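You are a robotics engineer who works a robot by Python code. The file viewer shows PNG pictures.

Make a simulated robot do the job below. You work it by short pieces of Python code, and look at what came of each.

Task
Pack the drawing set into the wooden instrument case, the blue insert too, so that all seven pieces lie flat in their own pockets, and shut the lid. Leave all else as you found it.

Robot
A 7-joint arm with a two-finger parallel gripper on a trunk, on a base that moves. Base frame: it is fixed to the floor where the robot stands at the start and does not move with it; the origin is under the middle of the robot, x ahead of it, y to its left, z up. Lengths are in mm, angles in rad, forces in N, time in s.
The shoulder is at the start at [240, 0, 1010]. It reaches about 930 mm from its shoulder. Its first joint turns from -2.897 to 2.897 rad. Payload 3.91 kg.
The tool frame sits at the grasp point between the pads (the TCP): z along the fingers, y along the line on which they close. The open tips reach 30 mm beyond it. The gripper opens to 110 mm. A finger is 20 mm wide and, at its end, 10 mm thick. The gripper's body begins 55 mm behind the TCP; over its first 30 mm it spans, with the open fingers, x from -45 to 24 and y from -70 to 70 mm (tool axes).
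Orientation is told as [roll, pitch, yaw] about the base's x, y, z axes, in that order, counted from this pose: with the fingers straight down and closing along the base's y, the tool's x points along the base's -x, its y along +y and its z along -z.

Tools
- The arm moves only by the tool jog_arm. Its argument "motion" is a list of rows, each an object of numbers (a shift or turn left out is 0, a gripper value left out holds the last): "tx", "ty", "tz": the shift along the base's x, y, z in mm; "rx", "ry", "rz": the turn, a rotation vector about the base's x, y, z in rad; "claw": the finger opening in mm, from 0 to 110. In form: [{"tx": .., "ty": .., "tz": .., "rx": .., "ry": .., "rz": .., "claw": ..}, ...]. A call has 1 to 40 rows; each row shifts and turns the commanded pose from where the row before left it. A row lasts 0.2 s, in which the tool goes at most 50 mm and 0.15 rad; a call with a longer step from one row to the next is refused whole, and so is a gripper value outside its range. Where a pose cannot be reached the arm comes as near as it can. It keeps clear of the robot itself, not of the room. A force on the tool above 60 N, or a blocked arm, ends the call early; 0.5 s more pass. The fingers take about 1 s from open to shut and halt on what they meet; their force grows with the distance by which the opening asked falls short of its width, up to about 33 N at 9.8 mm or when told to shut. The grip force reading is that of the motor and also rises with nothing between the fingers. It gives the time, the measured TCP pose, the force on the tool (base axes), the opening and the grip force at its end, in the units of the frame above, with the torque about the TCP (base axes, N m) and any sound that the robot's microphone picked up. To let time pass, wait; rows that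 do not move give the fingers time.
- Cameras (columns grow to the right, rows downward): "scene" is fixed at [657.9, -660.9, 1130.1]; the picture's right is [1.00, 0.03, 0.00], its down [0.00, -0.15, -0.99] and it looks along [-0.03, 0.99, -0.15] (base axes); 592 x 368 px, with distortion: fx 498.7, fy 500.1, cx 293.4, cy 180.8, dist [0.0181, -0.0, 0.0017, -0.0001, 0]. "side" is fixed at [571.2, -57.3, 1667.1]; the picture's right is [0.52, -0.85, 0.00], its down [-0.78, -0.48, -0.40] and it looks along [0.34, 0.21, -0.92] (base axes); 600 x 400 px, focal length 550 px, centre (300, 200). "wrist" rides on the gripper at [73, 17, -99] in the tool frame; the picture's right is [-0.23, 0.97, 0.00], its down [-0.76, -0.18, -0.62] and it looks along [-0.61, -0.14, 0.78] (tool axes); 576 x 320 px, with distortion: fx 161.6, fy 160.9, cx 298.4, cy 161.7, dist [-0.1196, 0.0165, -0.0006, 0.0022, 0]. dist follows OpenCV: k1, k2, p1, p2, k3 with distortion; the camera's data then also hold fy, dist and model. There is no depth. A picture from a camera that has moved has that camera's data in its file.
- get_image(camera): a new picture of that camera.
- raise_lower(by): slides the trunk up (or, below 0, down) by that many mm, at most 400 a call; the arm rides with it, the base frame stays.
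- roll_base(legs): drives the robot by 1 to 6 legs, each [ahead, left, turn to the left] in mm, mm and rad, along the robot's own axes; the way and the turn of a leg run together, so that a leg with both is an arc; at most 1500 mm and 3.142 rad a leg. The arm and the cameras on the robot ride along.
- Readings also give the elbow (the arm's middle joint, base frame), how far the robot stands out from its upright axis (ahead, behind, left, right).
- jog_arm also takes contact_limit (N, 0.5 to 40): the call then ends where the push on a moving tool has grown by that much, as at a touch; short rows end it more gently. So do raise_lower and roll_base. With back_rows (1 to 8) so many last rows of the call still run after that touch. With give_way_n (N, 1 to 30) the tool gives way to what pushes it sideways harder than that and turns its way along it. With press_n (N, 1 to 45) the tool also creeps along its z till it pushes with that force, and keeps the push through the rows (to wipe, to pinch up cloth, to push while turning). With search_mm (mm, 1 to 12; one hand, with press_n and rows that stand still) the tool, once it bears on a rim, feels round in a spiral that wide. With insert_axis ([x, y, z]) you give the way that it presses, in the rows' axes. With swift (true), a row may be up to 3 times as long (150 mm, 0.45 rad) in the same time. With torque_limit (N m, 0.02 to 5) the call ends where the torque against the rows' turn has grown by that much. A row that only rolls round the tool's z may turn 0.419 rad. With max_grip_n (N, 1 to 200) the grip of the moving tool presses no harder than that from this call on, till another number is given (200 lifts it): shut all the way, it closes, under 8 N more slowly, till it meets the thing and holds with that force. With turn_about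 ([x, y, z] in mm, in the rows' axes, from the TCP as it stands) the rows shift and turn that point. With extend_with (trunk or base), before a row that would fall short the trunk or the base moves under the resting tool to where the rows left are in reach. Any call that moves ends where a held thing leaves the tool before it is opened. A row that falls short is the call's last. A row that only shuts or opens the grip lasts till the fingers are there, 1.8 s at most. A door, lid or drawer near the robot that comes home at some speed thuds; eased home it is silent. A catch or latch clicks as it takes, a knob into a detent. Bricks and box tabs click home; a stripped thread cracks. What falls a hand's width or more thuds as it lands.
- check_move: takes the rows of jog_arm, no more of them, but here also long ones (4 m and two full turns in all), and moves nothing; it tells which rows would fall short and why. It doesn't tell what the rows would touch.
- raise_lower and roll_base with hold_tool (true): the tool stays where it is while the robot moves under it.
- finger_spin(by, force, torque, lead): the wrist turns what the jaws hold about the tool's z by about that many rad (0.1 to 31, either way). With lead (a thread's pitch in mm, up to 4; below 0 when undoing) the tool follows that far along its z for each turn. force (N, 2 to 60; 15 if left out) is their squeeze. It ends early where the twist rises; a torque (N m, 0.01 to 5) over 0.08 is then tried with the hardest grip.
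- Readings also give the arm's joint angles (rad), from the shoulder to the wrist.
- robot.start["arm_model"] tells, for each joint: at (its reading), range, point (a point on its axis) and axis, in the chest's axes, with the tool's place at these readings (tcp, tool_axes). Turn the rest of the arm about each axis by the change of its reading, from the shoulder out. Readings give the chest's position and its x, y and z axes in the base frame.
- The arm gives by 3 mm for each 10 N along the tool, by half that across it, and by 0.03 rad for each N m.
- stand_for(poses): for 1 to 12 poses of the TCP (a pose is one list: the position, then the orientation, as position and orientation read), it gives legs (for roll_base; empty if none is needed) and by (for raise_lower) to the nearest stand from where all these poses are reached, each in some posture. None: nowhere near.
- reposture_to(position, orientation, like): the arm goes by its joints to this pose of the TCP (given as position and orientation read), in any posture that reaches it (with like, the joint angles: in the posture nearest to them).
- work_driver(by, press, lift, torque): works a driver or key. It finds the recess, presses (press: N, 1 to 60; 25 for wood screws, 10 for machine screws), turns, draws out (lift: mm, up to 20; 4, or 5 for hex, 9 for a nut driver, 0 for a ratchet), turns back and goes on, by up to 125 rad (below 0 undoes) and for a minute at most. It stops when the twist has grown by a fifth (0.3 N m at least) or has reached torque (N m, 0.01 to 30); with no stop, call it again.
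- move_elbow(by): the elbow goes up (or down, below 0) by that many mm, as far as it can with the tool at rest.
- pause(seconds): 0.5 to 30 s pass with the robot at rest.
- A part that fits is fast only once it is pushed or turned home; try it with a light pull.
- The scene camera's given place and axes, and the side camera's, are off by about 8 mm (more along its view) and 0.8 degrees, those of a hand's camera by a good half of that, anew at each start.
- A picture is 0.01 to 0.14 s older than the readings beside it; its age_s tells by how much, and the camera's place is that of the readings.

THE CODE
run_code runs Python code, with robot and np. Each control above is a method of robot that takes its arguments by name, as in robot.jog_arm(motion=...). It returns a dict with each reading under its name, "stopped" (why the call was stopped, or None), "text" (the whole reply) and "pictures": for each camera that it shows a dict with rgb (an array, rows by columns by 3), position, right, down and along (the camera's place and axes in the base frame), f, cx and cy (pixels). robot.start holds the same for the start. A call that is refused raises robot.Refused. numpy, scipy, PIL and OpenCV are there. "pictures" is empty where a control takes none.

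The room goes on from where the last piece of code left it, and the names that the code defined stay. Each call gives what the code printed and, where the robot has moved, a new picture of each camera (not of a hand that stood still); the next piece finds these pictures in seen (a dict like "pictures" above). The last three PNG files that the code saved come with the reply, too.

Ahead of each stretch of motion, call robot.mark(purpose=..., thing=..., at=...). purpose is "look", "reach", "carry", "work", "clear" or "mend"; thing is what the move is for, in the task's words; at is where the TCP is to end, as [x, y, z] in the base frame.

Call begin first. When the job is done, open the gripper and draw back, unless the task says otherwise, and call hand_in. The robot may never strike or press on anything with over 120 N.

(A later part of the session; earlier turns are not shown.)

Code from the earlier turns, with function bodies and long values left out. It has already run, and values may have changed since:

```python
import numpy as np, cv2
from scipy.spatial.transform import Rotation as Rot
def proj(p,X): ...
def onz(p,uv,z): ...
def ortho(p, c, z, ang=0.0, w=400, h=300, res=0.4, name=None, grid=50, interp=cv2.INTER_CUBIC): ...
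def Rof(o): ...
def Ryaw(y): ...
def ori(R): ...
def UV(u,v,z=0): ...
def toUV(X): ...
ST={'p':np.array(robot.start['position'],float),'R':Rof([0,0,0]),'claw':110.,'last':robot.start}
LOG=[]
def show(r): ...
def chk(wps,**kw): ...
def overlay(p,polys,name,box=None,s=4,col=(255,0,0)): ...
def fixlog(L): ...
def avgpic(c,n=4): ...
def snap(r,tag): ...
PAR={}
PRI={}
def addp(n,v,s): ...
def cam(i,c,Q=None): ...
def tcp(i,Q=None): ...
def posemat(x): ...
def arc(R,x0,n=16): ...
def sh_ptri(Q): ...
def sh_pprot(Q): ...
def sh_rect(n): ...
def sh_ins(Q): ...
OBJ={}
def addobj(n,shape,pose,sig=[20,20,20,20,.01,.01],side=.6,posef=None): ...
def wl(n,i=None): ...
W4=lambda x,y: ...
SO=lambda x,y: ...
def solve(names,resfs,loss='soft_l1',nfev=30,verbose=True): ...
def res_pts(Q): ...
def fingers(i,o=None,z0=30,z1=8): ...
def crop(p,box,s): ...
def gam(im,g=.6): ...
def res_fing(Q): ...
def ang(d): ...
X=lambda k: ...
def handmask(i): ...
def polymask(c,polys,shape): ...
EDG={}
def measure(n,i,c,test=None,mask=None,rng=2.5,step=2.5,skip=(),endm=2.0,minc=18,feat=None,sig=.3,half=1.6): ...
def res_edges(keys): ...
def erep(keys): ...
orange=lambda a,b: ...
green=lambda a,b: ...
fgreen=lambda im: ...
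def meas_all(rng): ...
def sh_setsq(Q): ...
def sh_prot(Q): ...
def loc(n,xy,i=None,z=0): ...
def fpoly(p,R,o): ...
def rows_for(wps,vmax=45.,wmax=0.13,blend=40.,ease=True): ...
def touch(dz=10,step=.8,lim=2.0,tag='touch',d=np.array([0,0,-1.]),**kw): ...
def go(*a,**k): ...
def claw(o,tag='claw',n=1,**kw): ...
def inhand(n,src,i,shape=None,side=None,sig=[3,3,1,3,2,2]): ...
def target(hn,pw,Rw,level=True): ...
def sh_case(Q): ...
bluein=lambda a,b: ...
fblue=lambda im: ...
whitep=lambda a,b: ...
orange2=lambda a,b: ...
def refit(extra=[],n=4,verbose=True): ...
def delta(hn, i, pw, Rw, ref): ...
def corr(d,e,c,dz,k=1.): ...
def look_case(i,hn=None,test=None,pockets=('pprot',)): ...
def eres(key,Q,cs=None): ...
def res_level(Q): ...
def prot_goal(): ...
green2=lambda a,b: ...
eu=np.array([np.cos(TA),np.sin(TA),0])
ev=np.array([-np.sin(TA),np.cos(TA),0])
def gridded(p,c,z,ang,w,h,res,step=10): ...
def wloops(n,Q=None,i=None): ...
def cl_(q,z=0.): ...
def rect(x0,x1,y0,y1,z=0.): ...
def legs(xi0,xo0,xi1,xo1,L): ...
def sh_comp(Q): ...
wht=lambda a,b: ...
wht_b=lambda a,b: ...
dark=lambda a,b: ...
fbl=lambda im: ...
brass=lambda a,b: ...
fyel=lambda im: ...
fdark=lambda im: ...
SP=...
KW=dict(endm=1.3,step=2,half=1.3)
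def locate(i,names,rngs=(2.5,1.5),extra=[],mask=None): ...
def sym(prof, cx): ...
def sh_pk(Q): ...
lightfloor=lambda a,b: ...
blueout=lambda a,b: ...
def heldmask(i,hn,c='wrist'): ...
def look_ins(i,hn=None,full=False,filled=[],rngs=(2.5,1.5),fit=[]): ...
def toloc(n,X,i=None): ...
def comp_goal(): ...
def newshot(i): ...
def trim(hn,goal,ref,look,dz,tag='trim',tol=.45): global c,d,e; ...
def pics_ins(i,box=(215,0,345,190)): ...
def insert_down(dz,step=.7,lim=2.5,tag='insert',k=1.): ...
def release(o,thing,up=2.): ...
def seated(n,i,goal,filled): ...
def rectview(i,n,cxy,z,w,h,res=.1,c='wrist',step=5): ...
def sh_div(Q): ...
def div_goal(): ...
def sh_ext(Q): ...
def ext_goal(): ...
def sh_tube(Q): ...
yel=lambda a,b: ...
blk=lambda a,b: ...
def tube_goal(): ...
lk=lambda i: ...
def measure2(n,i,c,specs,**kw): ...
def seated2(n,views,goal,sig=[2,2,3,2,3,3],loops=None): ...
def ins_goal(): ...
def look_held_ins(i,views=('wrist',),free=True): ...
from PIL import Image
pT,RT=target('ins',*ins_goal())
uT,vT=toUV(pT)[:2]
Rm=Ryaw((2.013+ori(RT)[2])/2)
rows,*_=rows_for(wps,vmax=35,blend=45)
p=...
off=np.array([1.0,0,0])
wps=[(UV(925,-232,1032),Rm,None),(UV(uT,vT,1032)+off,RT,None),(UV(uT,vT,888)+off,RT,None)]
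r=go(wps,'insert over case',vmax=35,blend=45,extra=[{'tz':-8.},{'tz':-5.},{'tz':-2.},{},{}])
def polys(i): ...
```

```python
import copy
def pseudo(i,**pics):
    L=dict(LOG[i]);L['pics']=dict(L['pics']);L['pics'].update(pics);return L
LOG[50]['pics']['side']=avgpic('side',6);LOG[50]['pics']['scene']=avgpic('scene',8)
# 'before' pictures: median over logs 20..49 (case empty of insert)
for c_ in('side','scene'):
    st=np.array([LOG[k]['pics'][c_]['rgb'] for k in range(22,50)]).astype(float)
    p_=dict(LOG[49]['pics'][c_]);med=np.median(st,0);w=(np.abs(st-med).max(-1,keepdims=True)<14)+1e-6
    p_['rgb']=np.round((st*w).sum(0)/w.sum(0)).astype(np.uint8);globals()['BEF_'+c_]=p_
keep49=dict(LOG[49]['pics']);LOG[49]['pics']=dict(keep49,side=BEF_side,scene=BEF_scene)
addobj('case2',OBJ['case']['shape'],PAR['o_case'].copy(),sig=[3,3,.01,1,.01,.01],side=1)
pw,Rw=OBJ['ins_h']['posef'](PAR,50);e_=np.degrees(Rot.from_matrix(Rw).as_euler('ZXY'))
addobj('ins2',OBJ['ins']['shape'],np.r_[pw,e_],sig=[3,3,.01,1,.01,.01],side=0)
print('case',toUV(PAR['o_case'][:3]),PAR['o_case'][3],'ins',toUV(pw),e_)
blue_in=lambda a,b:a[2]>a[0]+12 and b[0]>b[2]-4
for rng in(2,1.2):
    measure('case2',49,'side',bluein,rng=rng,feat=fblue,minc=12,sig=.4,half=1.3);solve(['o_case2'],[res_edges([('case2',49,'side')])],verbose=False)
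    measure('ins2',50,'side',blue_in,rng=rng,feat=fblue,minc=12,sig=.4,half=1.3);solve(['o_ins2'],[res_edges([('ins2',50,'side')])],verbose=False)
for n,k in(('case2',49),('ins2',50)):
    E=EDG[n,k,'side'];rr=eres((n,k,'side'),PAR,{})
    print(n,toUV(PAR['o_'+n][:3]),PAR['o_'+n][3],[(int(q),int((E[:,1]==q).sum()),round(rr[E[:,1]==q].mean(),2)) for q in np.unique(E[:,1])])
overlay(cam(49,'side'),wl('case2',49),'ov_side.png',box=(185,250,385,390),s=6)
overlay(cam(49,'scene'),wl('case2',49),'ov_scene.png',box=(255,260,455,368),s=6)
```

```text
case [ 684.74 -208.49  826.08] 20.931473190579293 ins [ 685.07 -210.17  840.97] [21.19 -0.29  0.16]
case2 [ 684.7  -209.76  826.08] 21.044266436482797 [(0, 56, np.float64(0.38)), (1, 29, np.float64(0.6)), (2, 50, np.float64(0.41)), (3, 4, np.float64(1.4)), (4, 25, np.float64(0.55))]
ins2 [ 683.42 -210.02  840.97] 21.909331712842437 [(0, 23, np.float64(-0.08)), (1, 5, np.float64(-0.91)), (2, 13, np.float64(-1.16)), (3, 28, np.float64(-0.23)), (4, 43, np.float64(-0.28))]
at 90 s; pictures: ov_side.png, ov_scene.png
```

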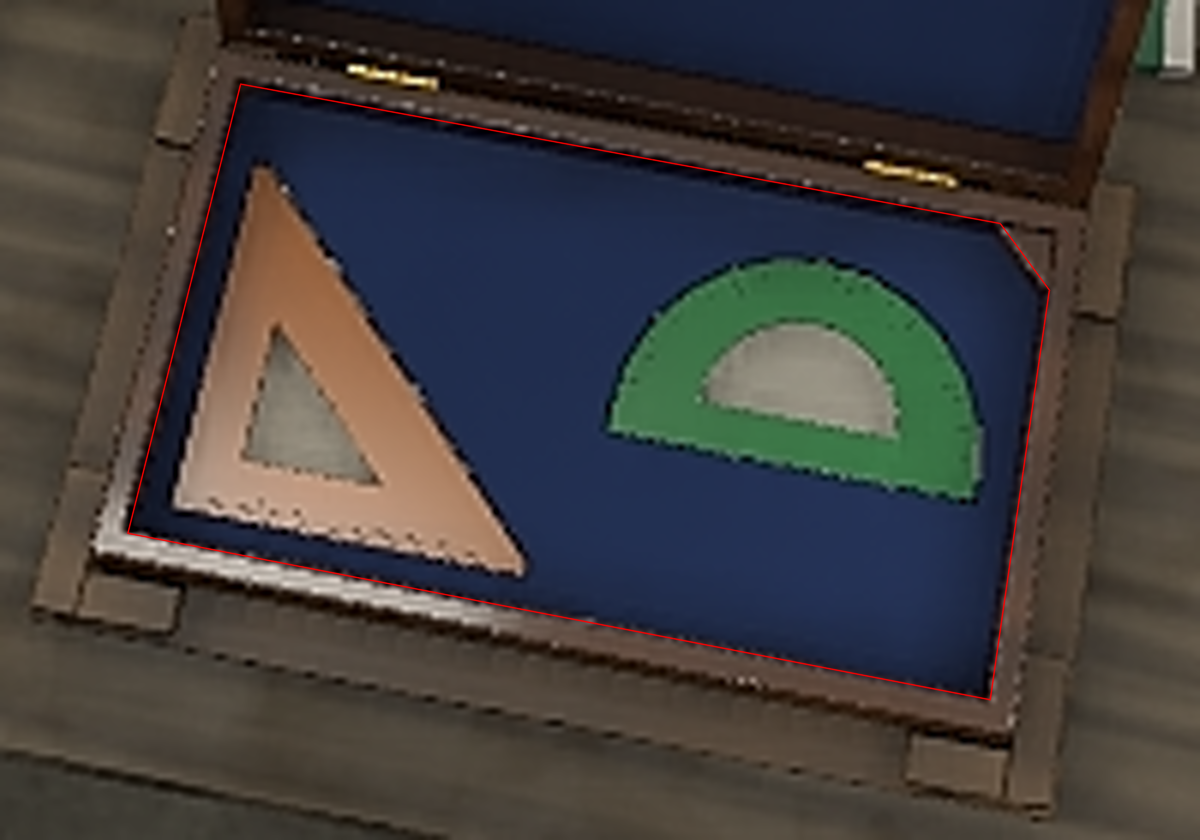

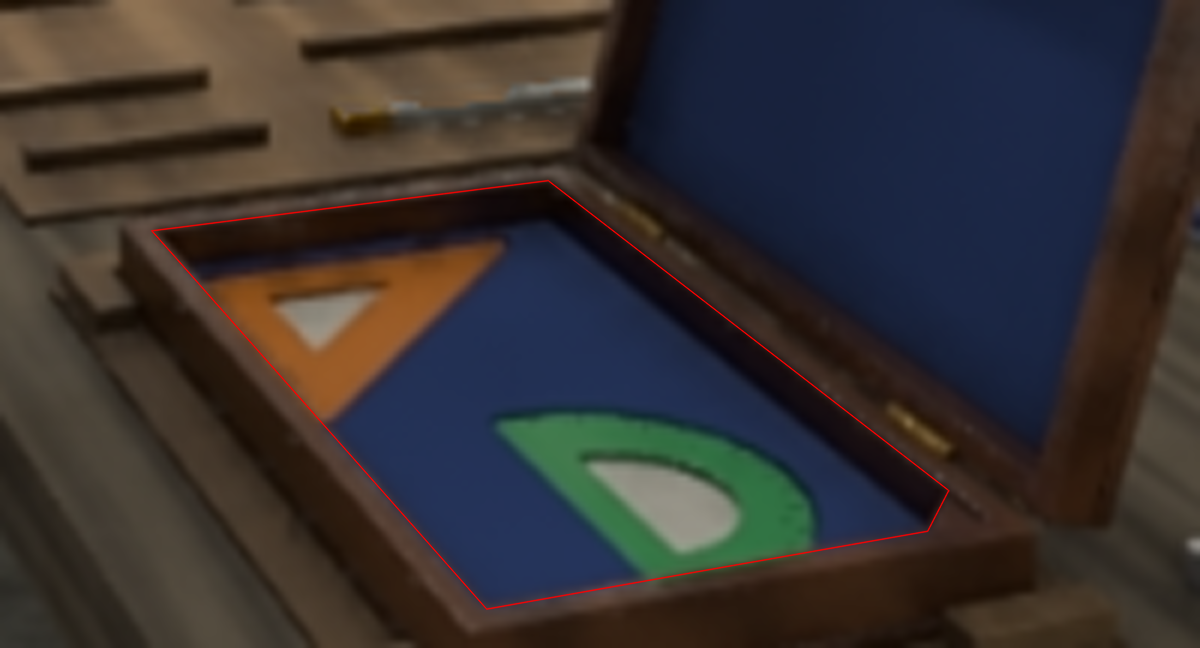

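```python
addp('s_lid',[120,220,12],[3,3,4])
def sh_lid(Q):
    a,b,t=Q['s_lid'];a/=2;b/=2
    return [(np.array([[-a,-b],[a,-b],[a,b],[-a,b],[-a,-b]])[::-1],t)]
c0=UV(754+67*np.sin(np.radians(17))-2,-208.5,826+67*np.cos(np.radians(17)))
addobj('lid',sh_lid,np.r_[c0,20.95,0,-73],sig=[10,10,10,.05,.01,5],side=1)
print([(k,LOG[k]['tag'],toUV(LOG[k]['p']).round(0).tolist(),round(ori(LOG[k]['R'])[2],2)) for k in range(0,20)])
def sheet(items,name,cols=2,s=1):
    ims=[]
    for (i,c_,pl) in items:
        overlay(cam(i,c_),pl,'tmp_ov.png',s=s);ims.append(Image.open('tmp_ov.png').copy())
    import os;os.remove('tmp_ov.png')
    w=max(i.width for i in ims);h=max(i.height for i in ims);S=Image.new('RGB',(w*cols,h*((len(ims)+cols-1)//cols)))
    for k,i in enumerate(ims):S.paste(i,(k%cols*w,k//cols*h))
    S.save(name)
def lidp(i=None):
    l,t,zz=wloops('lid',None,i)[0];return [l,l-t*zz]
sheet([(i,'wrist',lidp()) for i in(7,9,11,15,17,50)],'lid_w.png',2,1)
overlay(cam(49,'scene'),lidp(),'ov_scene.png',box=(320,190,490,368),s=5)
overlay(cam(49,'side'),lidp(),'ov_side.png',box=(195,180,395,310),s=5)
```

```text
[(0, 'start', [431.0, -347.0, 1062.0], np.float64(-0.0)), (1, 'pass case', [624.0, -78.0, 932.0], np.float64(0.6)), (2, 'pass protractor', [645.0, 95.0, 885.0], np.float64(0.95)), (3, 'above set square', [658.0, 215.0, 854.0], np.float64(1.14)), (4, 'over bar', [660.0, 187.0, 849.0], np.float64(1.15)), (5, 'touch', [659.0, 188.0, 842.0], np.float64(1.15)), (6, 'grip set square', [659.0, 188.0, 842.0], np.float64(1.15)), (7, 'over tri pocket', [675.0, -147.0, 853.0], np.float64(1.15)), (8, 'low over tri pocket', [675.0, -147.0, 843.0], np.float64(1.15)), (9, 'touch', [675.0, -148.0, 844.0], np.float64(1.15)), (10, 'trim', [676.0, -147.0, 843.0], np.float64(1.15)), (11, 'release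 set square', [675.0, -147.0, 843.0], np.float64(1.15)), (12, 'over protractor', [638.0, 71.0, 847.0], np.float64(1.95)), (13, 'touch', [640.0, 70.0, 842.0], np.float64(1.95)), (14, 'grip protractor', [640.0, 70.0, 842.0], np.float64(1.95)), (15, 'over prot pocket', [681.0, -259.0, 852.0], np.float64(1.94)), (16, 'low over prot pocket', [680.0, -261.0, 844.0], np.float64(1.94)), (17, 'trim', [681.0, -261.0, 844.0], np.float64(1.94)), (18, 'release protractor', [681.0, -261.0, 844.0], np.float64(1.94)), (19, 'clear of case', [592.0, -87.0, 906.0], np.float64(1.57))]
at 90 s; pictures: lid_w.png, ov_scene.png, ov_side.png
```

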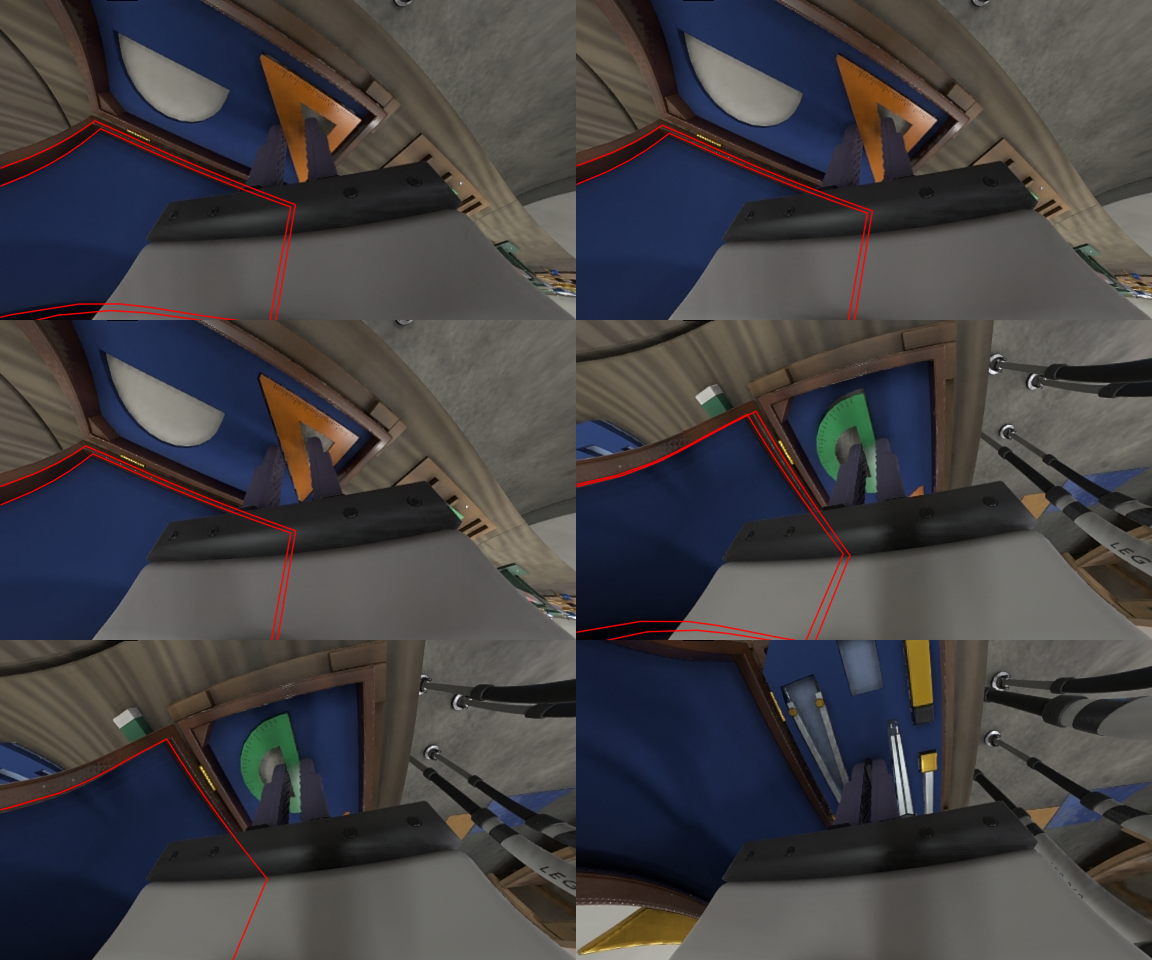

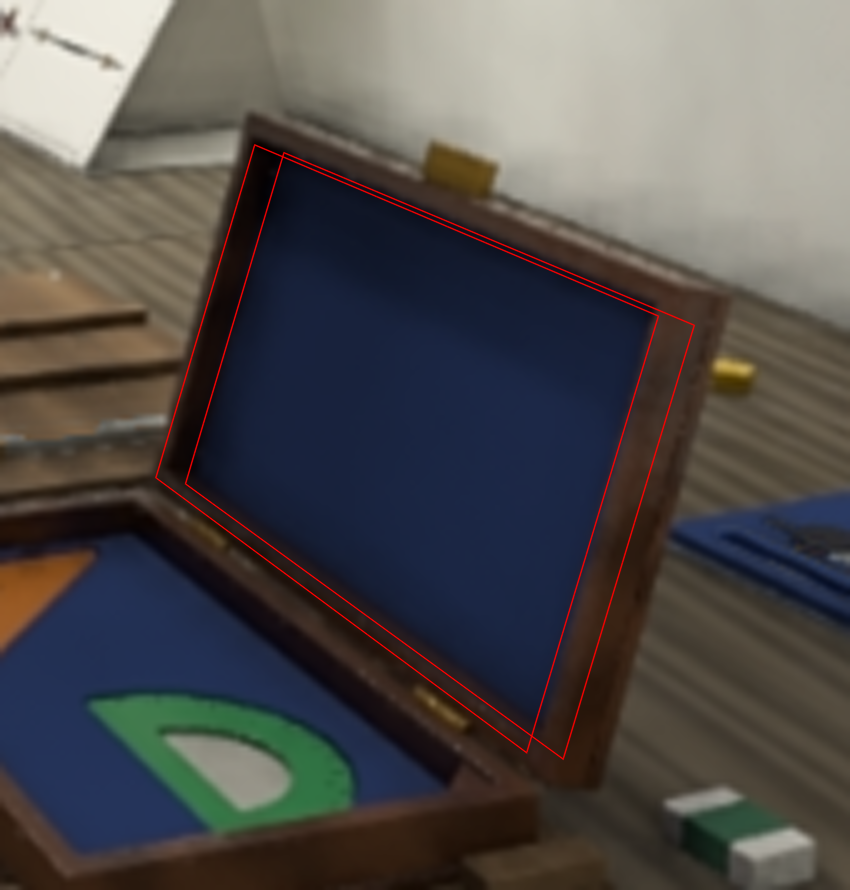

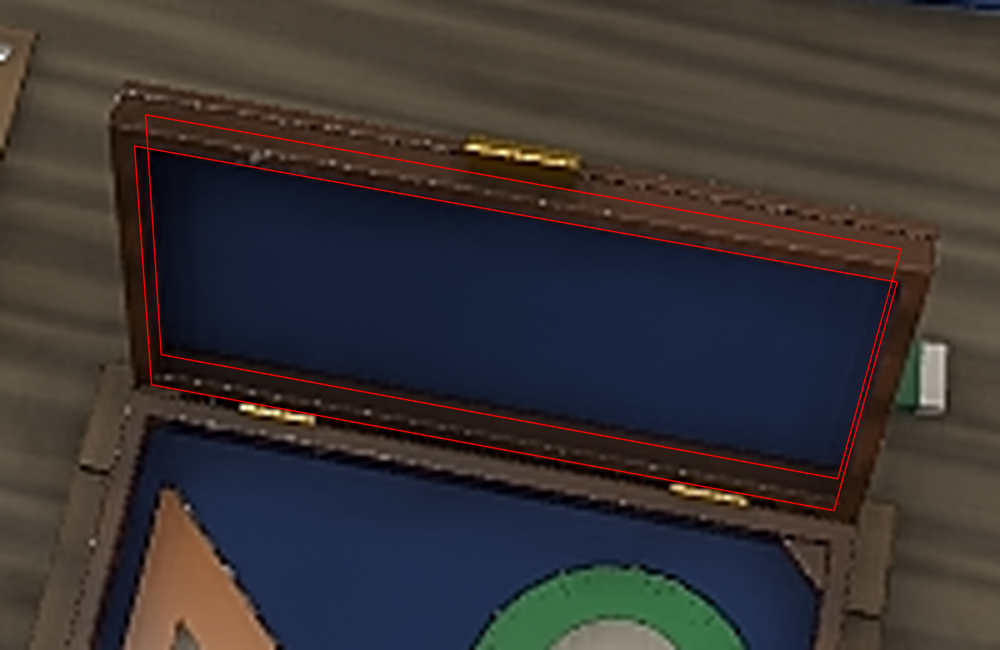

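```python
def sh_lid(Q):
    a,b,t=Q['s_lid'];a/=2;b/=2
    C=np.array([[-a,-b],[a,-b],[a,b],[-a,b],[-a,-b]])[::-1];pts=[C[0]]
    for A,B,n in zip(C[:-1],C[1:],(16,9,16,9)): pts+=[A+(B-A)*k/n for k in range(1,n+1)]
    return [(np.array(pts),t)]
OBJ['lid']['shape']=sh_lid
def lidskip(i,c_):
    l,t,zz=wloops('lid',None,i)[0];cm=cam(i,c_);D=l-cm['position'];ang=np.degrees(np.arccos(D@cm['along']/np.linalg.norm(D,axis=1)))
    return [(0,k) for k in range(len(l)-1) if max(ang[k],ang[k+1])>62]
V=[(i,'wrist') for i in(1,7,9,11,15,16,17,19)]+[(49,'side'),(49,'scene')]
bl2=lambda a,b:b[2]>b[0]+8 and a[0]>a[2]-3
for rng in(5,3,1.5):
    for i,c_ in V: measure('lid',i,c_,bl2,rng=rng,feat=fblue,minc=10,sig=.5 if c_=='wrist' else 1.5,skip=lidskip(i,c_),step=4)
    ks=[('lid',i,c_) for i,c_ in V if len(EDG['lid',i,c_])]
    SD=solve(['o_lid','s_lid'],[res_edges(ks)],verbose=False,nfev=6)
erep(ks);print(toUV(PAR['o_lid'][:3]),PAR['o_lid'][3:],PAR['s_lid'],SD)
for rng in(3,1.5):
    measure('lid',50,'wrist',bl2,rng=rng,feat=fblue,minc=10,sig=.5,skip=lidskip(50,'wrist'),step=4)
    print(eres(('lid',50,'wrist'),PAR,{}).round(1))
    SD=solve(['dp50'],[res_edges([('lid',50,'wrist')])],verbose=False,nfev=6)
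erep([('lid',50,'wrist')]);print(PAR['dp50'],SD)
d,e,c=delta('ins',50,*ins_goal(),[0,0]);print(d@eu,d@ev)
im=Image.fromarray(gam(cam(50,'wrist')['rgb']) if True else 0).resize((1728,960),Image.LANCZOS)
from PIL import ImageDraw
D=ImageDraw.Draw(im)
for r_ in EDG['lid',50,'wrist']: x,y=(r_[4:6]+.5)*3;D.ellipse([x-1.5,y-1.5,x+1.5,y+1.5],fill=(255,0,0))
im.save('lid50.png')
```

```text
('lid', 1, 'wrist') 7 mean 0.06 rms 0.13
('lid', 7, 'wrist') 35 mean 0.03 rms 0.12
('lid', 9, 'wrist') 33 mean 0.10 rms 0.10
('lid', 11, 'wrist') 33 mean 0.07 rms 0.10
('lid', 15, 'wrist') 49 mean 0.05 rms 0.29
('lid', 16, 'wrist') 43 mean -0.05 rms 0.25
('lid', 17, 'wrist') 43 mean -0.00 rms 0.29
('lid', 19, 'wrist') 37 mean -0.07 rms 0.18
('lid', 49, 'side') 73 mean -0.11 rms 0.60
('lid', 49, 'scene') 53 mean -0.18 rms 0.53
[ 773.54 -207.55  892.48] [ 20.93  -0.   -76.01] [120.5 221.8   9.1] {'o_lid': array([0.47, 0.25, 0.23, 0.04, 0.01, 0.5 ]), 's_lid': array([0.24, 0.37, 0.97])}
[ 0.2  0.1  0.2  0.1  0.1  0.1  0.   0.   0.1  0.1  0.2  0.1  0.   0.1  0.1  0.1  0.1  0.1 -0.1  0.1  0.1  0.1  0.  -0.1 -0.   0.  -0.1 -0.1 -0.1 -0.1  0.
  0.  -0.  -0.  -0.  -0.1 -0.2 -0.1 -0.2 -0.1  0.7]
[-0.   0.1  0.1 -0.  -0.1  0.  -0.  -0.   0.1  0.   0.1  0.  -0.   0.1  0.   0.1  0.1  0.  -0.1  0.1  0.1  0.1  0.  -0.1 -0.   0.  -0.2 -0.1 -0.1 -0.1  0.
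  0.   0.1 -0.   0.1 -0.1 -0.2  0.  -0.1 -0.1  0.1]
('lid', 50, 'wrist') 41 mean -0.00 rms 0.08
[-0.07  0.3  -0.06 -0.34 -0.11  0.81] {'dp50': array([0.5 , 0.32, 0.65, 1.64, 1.75, 1.39])}
delta at ref [ -0.85   1.17 -20.1 ] turn mrad [ 6.06 -0.7  -5.27]
-0.371723961762911 1.3932029277930837
at 90 s; pictures: lid50.png
```

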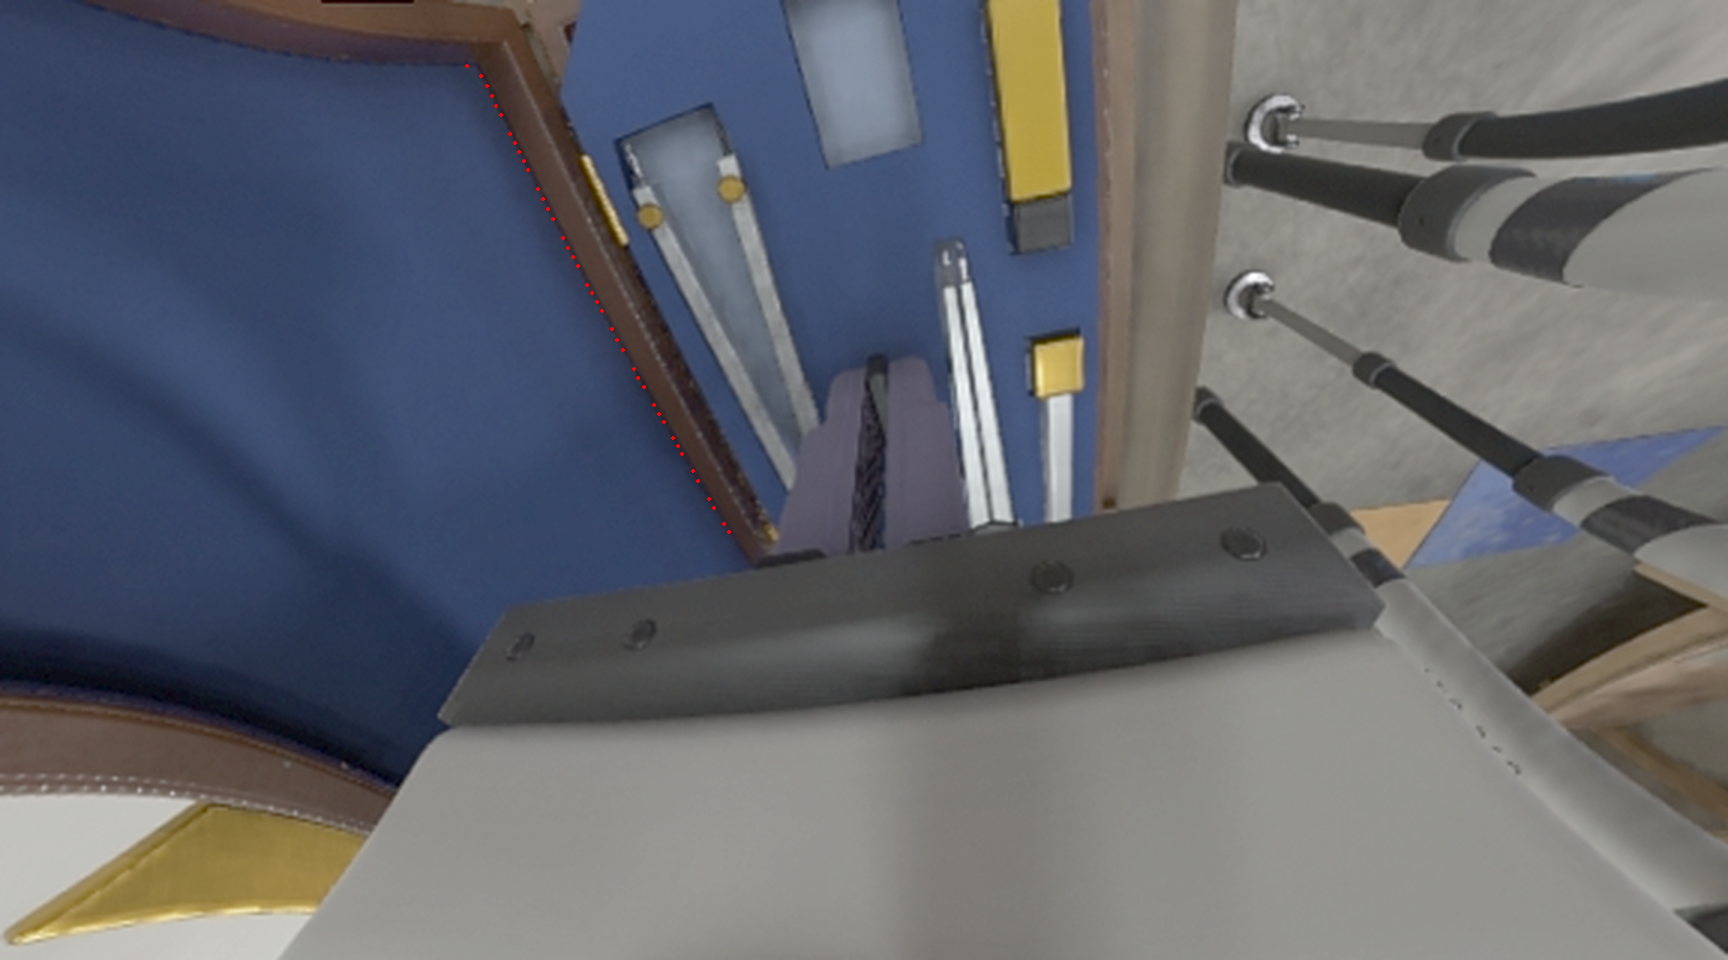

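```python
def lidskip(i,c_,lim=68):
    l,t,zz=wloops('lid',None,i)[0];cm=cam(i,c_);D=l-cm['position'];ang=np.degrees(np.arccos(D@cm['along']/np.linalg.norm(D,axis=1)))
    return [(0,k) for k in range(len(l)-1) if max(ang[k],ang[k+1])>lim]
def look_lid(i):
    for rng in(3,1.5):
        measure('lid',i,'wrist',bl2,rng=rng,feat=fblue,minc=10,sig=.5,skip=lidskip(i,'wrist'),step=3)
        SD=solve(['dp%d'%i],[res_edges([('lid',i,'wrist')])],verbose=False,nfev=6)
    erep([('lid',i,'wrist')]);print(np.unique(EDG['lid',i,'wrist'][:,1]),PAR['dp%d'%i],SD)
look_lid(50);d,e,c=delta('ins',50,*ins_goal(),[0,0]);print(d@eu,d@ev)
r=go([corr(d,e,c,-3.5,.85)],'trim insert',vmax=4,extra=[{},{}]);i=len(LOG)-1
look_held_ins(i);d,e,c=delta('ins',i,*ins_goal(),[0,0]);look_lid(i);d,e,c=delta('ins',i,*ins_goal(),[0,0]);print(d@eu,d@ev)
```

```text
('lid', 50, 'wrist') 84 mean 0.01 rms 0.13
[ 0.  1.  2.  3.  4.  5.  6.  7.  8.  9. 10. 11. 34. 46. 47. 48. 49.] [ 0.33  0.1  -0.53  0.01 -0.05  0.9 ] {'dp50': array([0.16, 0.17, 0.21, 1.55, 1.73, 1.33])}
delta at ref [ -1.25   1.35 -19.64] turn mrad [ 5.7  -0.75 -5.36]
-0.6805133514733449 1.7114138102111691
t 90.4 pos [717.9, 52.5, 870.2] ori [0.001, -0.002, 1.944] F [-0.4, 0.1, -1.4] T [0.0, -0.04, -0.02] open 5.0 gf 33.1 
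 q [-0.559, 1.819, 1.457, 2.342, 1.314, 1.478, -0.218] elbow [628.0, 403.5, 1097.9] stopped None
   ['mean force: [-0.03, 0.1, -1.99]', "joints allow a turn about the tool's z of: [3.142, -2.793]"]
 log 51 trim insert err [ 0.52 -0.81  0.7 ]
  mean pose [716.94  53.13 870.54] [   0.95   -1.1  1943.05]
('pk_h', 51, 'wrist') 59 mean 0.03 rms 0.14
('ins_h', 51, 'wrist') 150 mean -0.02 rms 0.28
h_ins [ -0.23   4.03 -32.53 -90.05  -0.37  -0.29] [0.05 0.07 0.1  0.04 0.09 0.14]
delta at ref [  0.77  -0.97 -17.21] turn mrad [ 3.65  5.74 -6.08]
('lid', 51, 'wrist') 80 mean 0.01 rms 0.10
[ 0.  1.  2.  3.  4.  5.  6.  7.  8.  9. 10. 11. 32. 33. 47. 49.] [ 0.96 -1.27 -0.95 -0.82 -0.07  0.39] {'dp51': array([0.13, 0.17, 0.17, 1.58, 1.73, 1.33])}
delta at ref [ -0.2    0.32 -16.26] turn mrad [ 4.47  5.81 -6.47]
-0.06866747903492759 0.3719167748505482
at 90 s; pictures: scene, wrist, side
```

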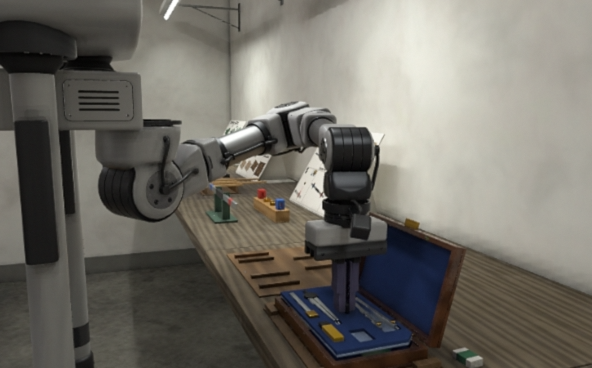

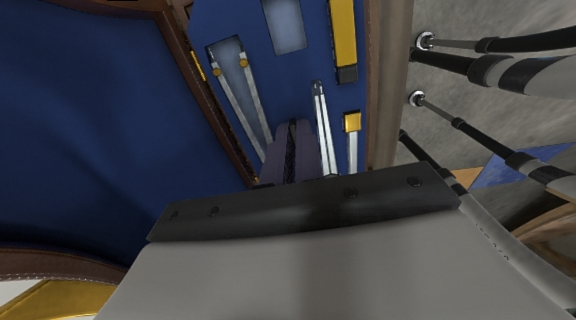

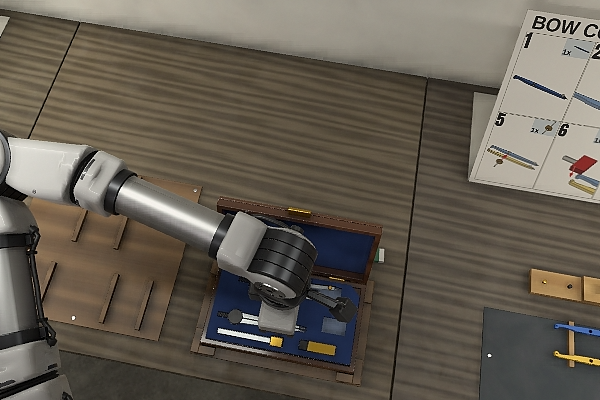

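```python
e[2]=-0.0065/0.8
r=insert_down(21,step=1.0,lim=2.5,tag='insert down',k=.8);i=len(LOG)-1
look_held_ins(i);look_lid(i);d,e,c=delta('ins',i,*ins_goal(),[0,0]);print(d@eu,d@ev)
```

```text
t 94.8 pos [719.6, 52.3, 855.1] ori [0.0, -0.001, 1.934] F [-0.9, -0.4, -1.9] T [-0.04, -0.03, -0.01] open 5.0 gf 32.9 
 q [-0.553, 1.803, 1.501, 2.349, 1.356, 1.459, -0.213] elbow [631.3, 399.9, 1094.1] stopped stopped in row 19: the force on the tool changed by as much as was asked; the commanded pose now lies on the row's line, as far along as the tool got
   ["joints allow a turn about the tool's z of: [3.142, -2.793]", "stopped in row 19: the force on the tool changed by as much as was asked; the commanded pose now lies on the row's line, as far along as the tool got"]
 log 52 insert down [718.92  53.43 855.13]
('pk_h', 52, 'wrist') 58 mean 0.09 rms 0.11
('ins_h', 52, 'wrist') 151 mean 0.00 rms 0.09
h_ins [ -0.28   4.02 -32.75 -90.    -0.49   0.18] [0.05 0.07 0.09 0.04 0.08 0.13]
('lid', 52, 'wrist') 72 mean -0.01 rms 0.09
[ 0.  1.  2.  3.  4.  5.  6.  7.  8.  9. 10. 11. 48. 49.] [-0.6  -0.49 -0.49 -0.12  0.16  0.11] {'dp52': array([0.54, 0.18, 0.61, 1.55, 1.74, 1.34])}
delta at ref [-0.67 -0.75 -1.09] turn mrad [8.73 0.32 1.82]
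-0.8969573599506394 -0.4629753484305295
at 95 s; pictures: scene, wrist, side
```

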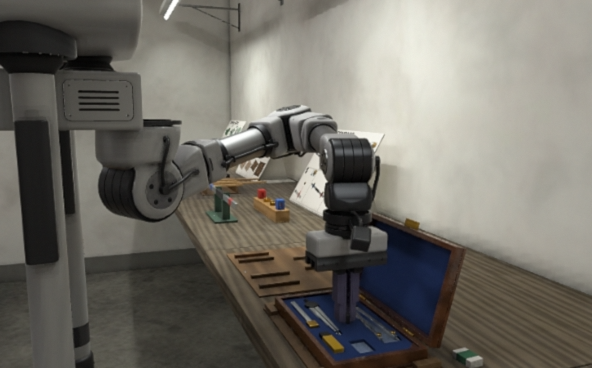

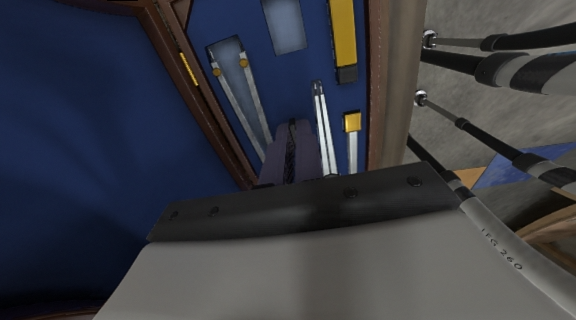

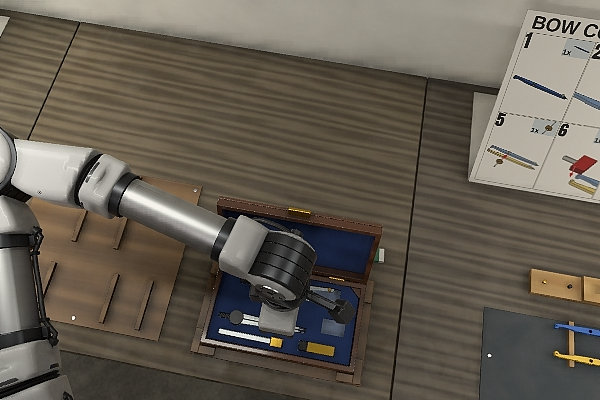

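```python
ST['p']=ST['p']+[-.4,-.3,0]
i=release(14,'blue insert',up=0.5)
look_lid(i)
# insert pose now in the case
for k in [k for k in EDG if k[0] in('pk','ins')]: EDG.pop(k)
PAR_ins_table=PAR['o_ins'].copy()
addp('o_ins',np.r_[PAR['o_case'][:2],820.8,PAR['o_case'][3],0,0],[2,2,2,1,1,1])
m=polymask(cam(i,'wrist'),[np.array([loc('ins',[x,y],z=z) for x,y in[(2,-13),(9,-13),(9,13),(2,13)]]) for z in(0,7,15)],(320,576))
for rng in(2.5,1.3):
    measure2('pk',i,'wrist',[([4],)+SP['pk'][0][1:]],rng=rng,mask=m,minc=14,**KW);measure2('ins',i,'wrist',SP['ins'],rng=rng,mask=m,**KW)
    SD=solve(['o_ins'],[res_edges([('pk',i,'wrist'),('ins',i,'wrist')])],verbose=False)
erep([('pk',i,'wrist'),('ins',i,'wrist')]);print(toUV(PAR['o_ins'][:3]),PAR['o_ins'][3:],SD)
for c_,box,s in(('wrist',(150,0,430,200),4),('scene',(255,260,495,368),5),('side',(185,230,405,390),5)):
    p_=avgpic(c_,4);Image.fromarray(gam(p_['rgb'])).crop(box).resize(((box[2]-box[0])*s,(box[3]-box[1])*s),Image.LANCZOS).save('z_%s.png'%c_)
```

```text
t 96.8 pos [719.5, 52.3, 855.1] ori [0.0, -0.001, 1.934] F [-0.5, -0.5, 0.5] T [-0.04, 0.02, 0.0] open 14.0 gf 0.0 
 q [-0.553, 1.803, 1.501, 2.349, 1.356, 1.459, -0.213] elbow [631.3, 399.9, 1094.1] stopped None
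   ['mean force: [-0.02, 0.25, 0.06]', "joints allow a turn about the tool's z of: [3.142, -2.793]"]
('lid', 53, 'wrist') 69 mean -0.01 rms 0.10
[ 0.  1.  2.  3.  4.  5.  6.  7.  8.  9. 10. 48. 49.] [-1.04 -1.31 -0.84 -0.05  0.39 -0.47] {'dp53': array([0.54, 0.18, 0.61, 1.55, 1.74, 1.36])}
('pk', 53, 'wrist') 57 mean 0.07 rms 0.09
('ins', 53, 'wrist') 146 mean 0.00 rms 0.09
[ 684.76 -208.69  821.2 ] [20.77 -0.15  0.27] {'o_ins': array([0.07, 0.05, 0.09, 0.04, 0.08, 0.13])}
at 97 s; pictures: scene, wrist, side, z_wrist.png, z_scene.png, z_side.png
```

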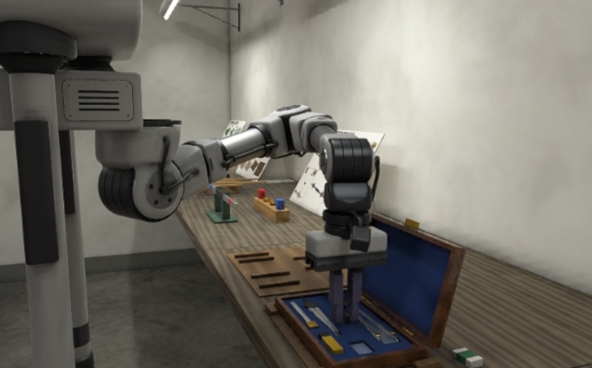

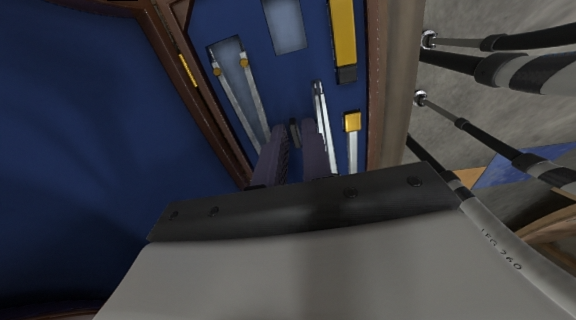

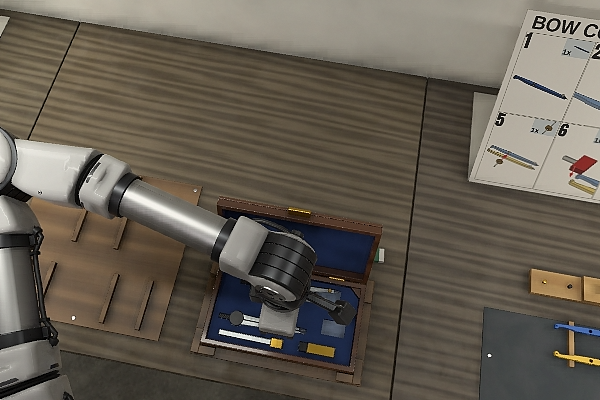

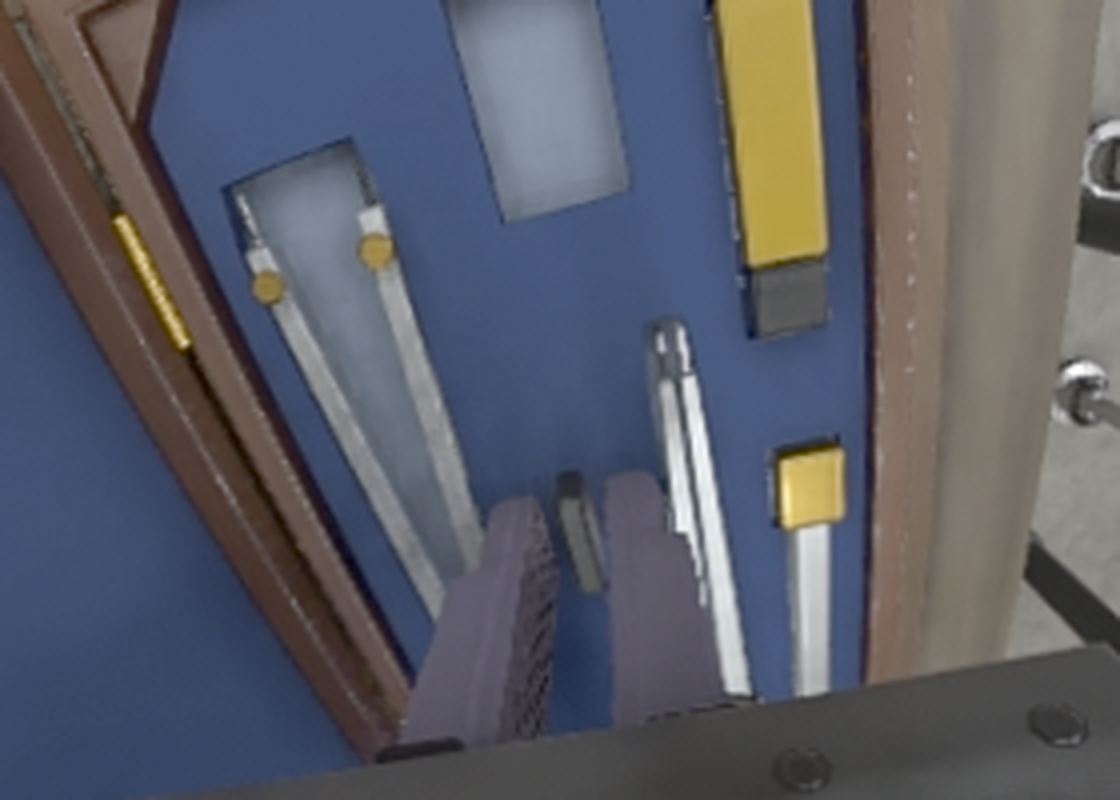

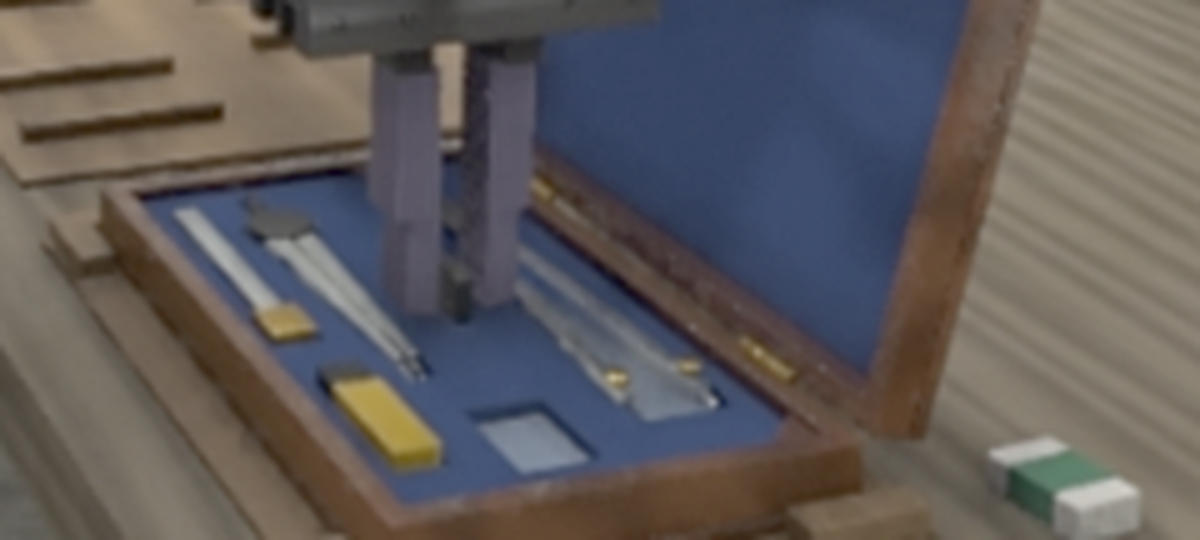

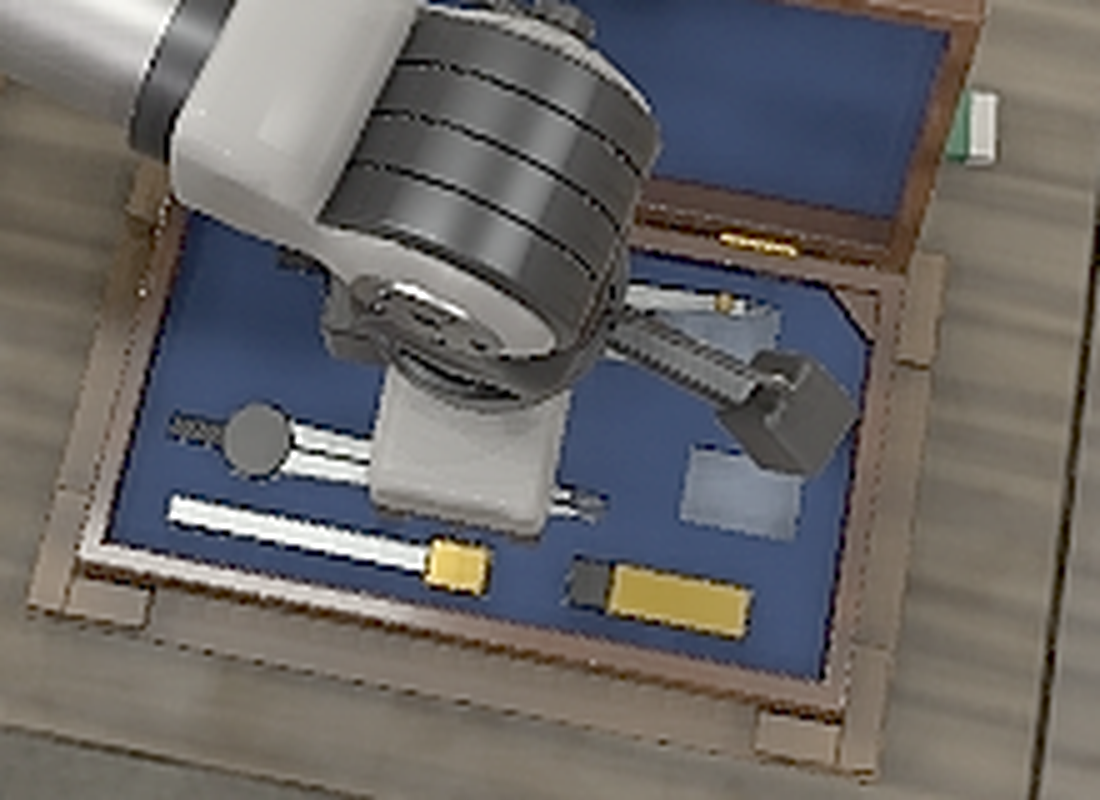

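```python
print(robot.start['arm_model'])
cs=cam(53,'side')
for nm,uv,z in(('mat corner',(484,308),802),('mat corner2',(479,399),802),('block',(530,270),825),('block',(530,293),825),('easel',(469,180),802),('seam',(400,300),801)):
    print(nm,toUV(onz(cs,uv,z)).round(0))
addp('s_er',[10.75,16.5,10],[1,1.5,1.5])
def sh_er(Q):
    a,b,t=Q['s_er'];return [(np.array([[-a,-b],[a,-b],[a,b],[-a,b],[-a,-b]]),t)]
addobj('er',sh_er,np.r_[UV(810.5,-332.5,811),20.98+3.5,0,0],sig=[4,4,1.5,5,.01,.01],side=1)
def erp(n='er',i=None):
    l,t,zz=wloops(n,None,i)[0];return [l,l-t*zz]+[np.array([a,a-t*zz]) for a in l[:4]]
def zoomsheet(items,name,half=22,s=9,cols=3):
    ims=[]
    for (cm,pl,cen) in items:
        u=proj(cm,cen);h=half;box=(int(u[0]-h),int(u[1]-h),int(u[0]+h),int(u[1]+h))
        im=Image.fromarray(gam(cm['rgb'])).crop(box).resize((2*h*s,2*h*s),Image.BICUBIC);D=ImageDraw.Draw(im)
        for l in pl:
            q=(proj(cm,l)-box[:2]+.5)*s;D.line([tuple(x) for x in q],fill=(255,0,0))
        ims.append(im)
    w=ims[0].width;S=Image.new('RGB',(w*cols,w*((len(ims)+cols-1)//cols)))
    for k,im in enumerate(ims):S.paste(im,(k%cols*w,k//cols*w))
    S.save(name)
cen=loc('er',[0,0],z=-5)
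vis=[(i,proj(cam(i,'wrist'),cen).round(0)) for i in range(54)];print([(i,u.tolist()) for i,u in vis if 0<u[0]<576 and 0<u[1]<320])
zoomsheet([(cam(49,'scene'),erp(),cen),(cam(49,'side'),erp(),cen)]+[(cam(i,'wrist'),erp(),cen) for i in(15,17,0,46)],'er.png')
```

```text
{'at': [-0.57142, 1.82806, 0.95435, 2.09876, 1.00479, 1.93313, 1.42576], 'range': [[-2.86234, 2.86234], [-1.15192, 2.16421], [-2.56563, 2.56563], [0.03491, 2.56563], [-2.86234, 2.86234], [-2.00713, 2.00713], [-3.00197, 3.00197]], 'point': [[100.0, 0.0, 100.0], [100.0, 0.0, 0.0], [187.9, 56.5, 27.5], [404.0, 161.3, 111.3], [418.9, 57.1, 169.9], [385.7, -169.4, 256.7], [385.7, -169.4, 186.7]], 'axis': [[0.0, 0.0, -1.0], [0.5409, -0.8411, 0.0], [0.8134, 0.5231, 0.2544], [0.4873, -0.3741, -0.7891], [-0.1355, -0.925, 0.3549], [0.9894, -0.1449, 0.0001], [0.0, -0.0004, -1.0]], 'slides': [False, False, False, False, False, False, False], 'tcp': [385.7, -169.5, 51.7], 'tool_axes': [[-1.0, 0.0004, 0.0], [0.0004, 1.0, -0.0004], [0.0, -0.0004, -1.0]]}
mat corner [ 757. -520.  802.]
mat corner2 [ 617. -519.  802.]
block [ 826. -582.  825.]
block [ 788. -583.  825.]
easel [ 981. -482.  802.]
seam [ 745. -386.  801.]
[(0, [367.0, 183.0]), (1, [182.0, 186.0]), (7, [112.0, 143.0]), (8, [107.0, 146.0]), (9, [107.0, 147.0]), (10, [106.0, 146.0]), (11, [107.0, 148.0]), (15, [142.0, 87.0]), (16, [137.0, 91.0]), (17, [138.0, 91.0]), (18, [138.0, 91.0]), (19, [4.0, 40.0]), (35, [106.0, 201.0]), (36, [106.0, 202.0]), (43, [461.0, 79.0]), (44, [463.0, 78.0]), (45, [468.0, 81.0]), (46, [468.0, 81.0]), (50, [133.0, 24.0]), (51, [127.0, 22.0]), (52, [109.0, 19.0]), (53, [109.0, 21.0])]
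at 97 s; pictures: er.png
```

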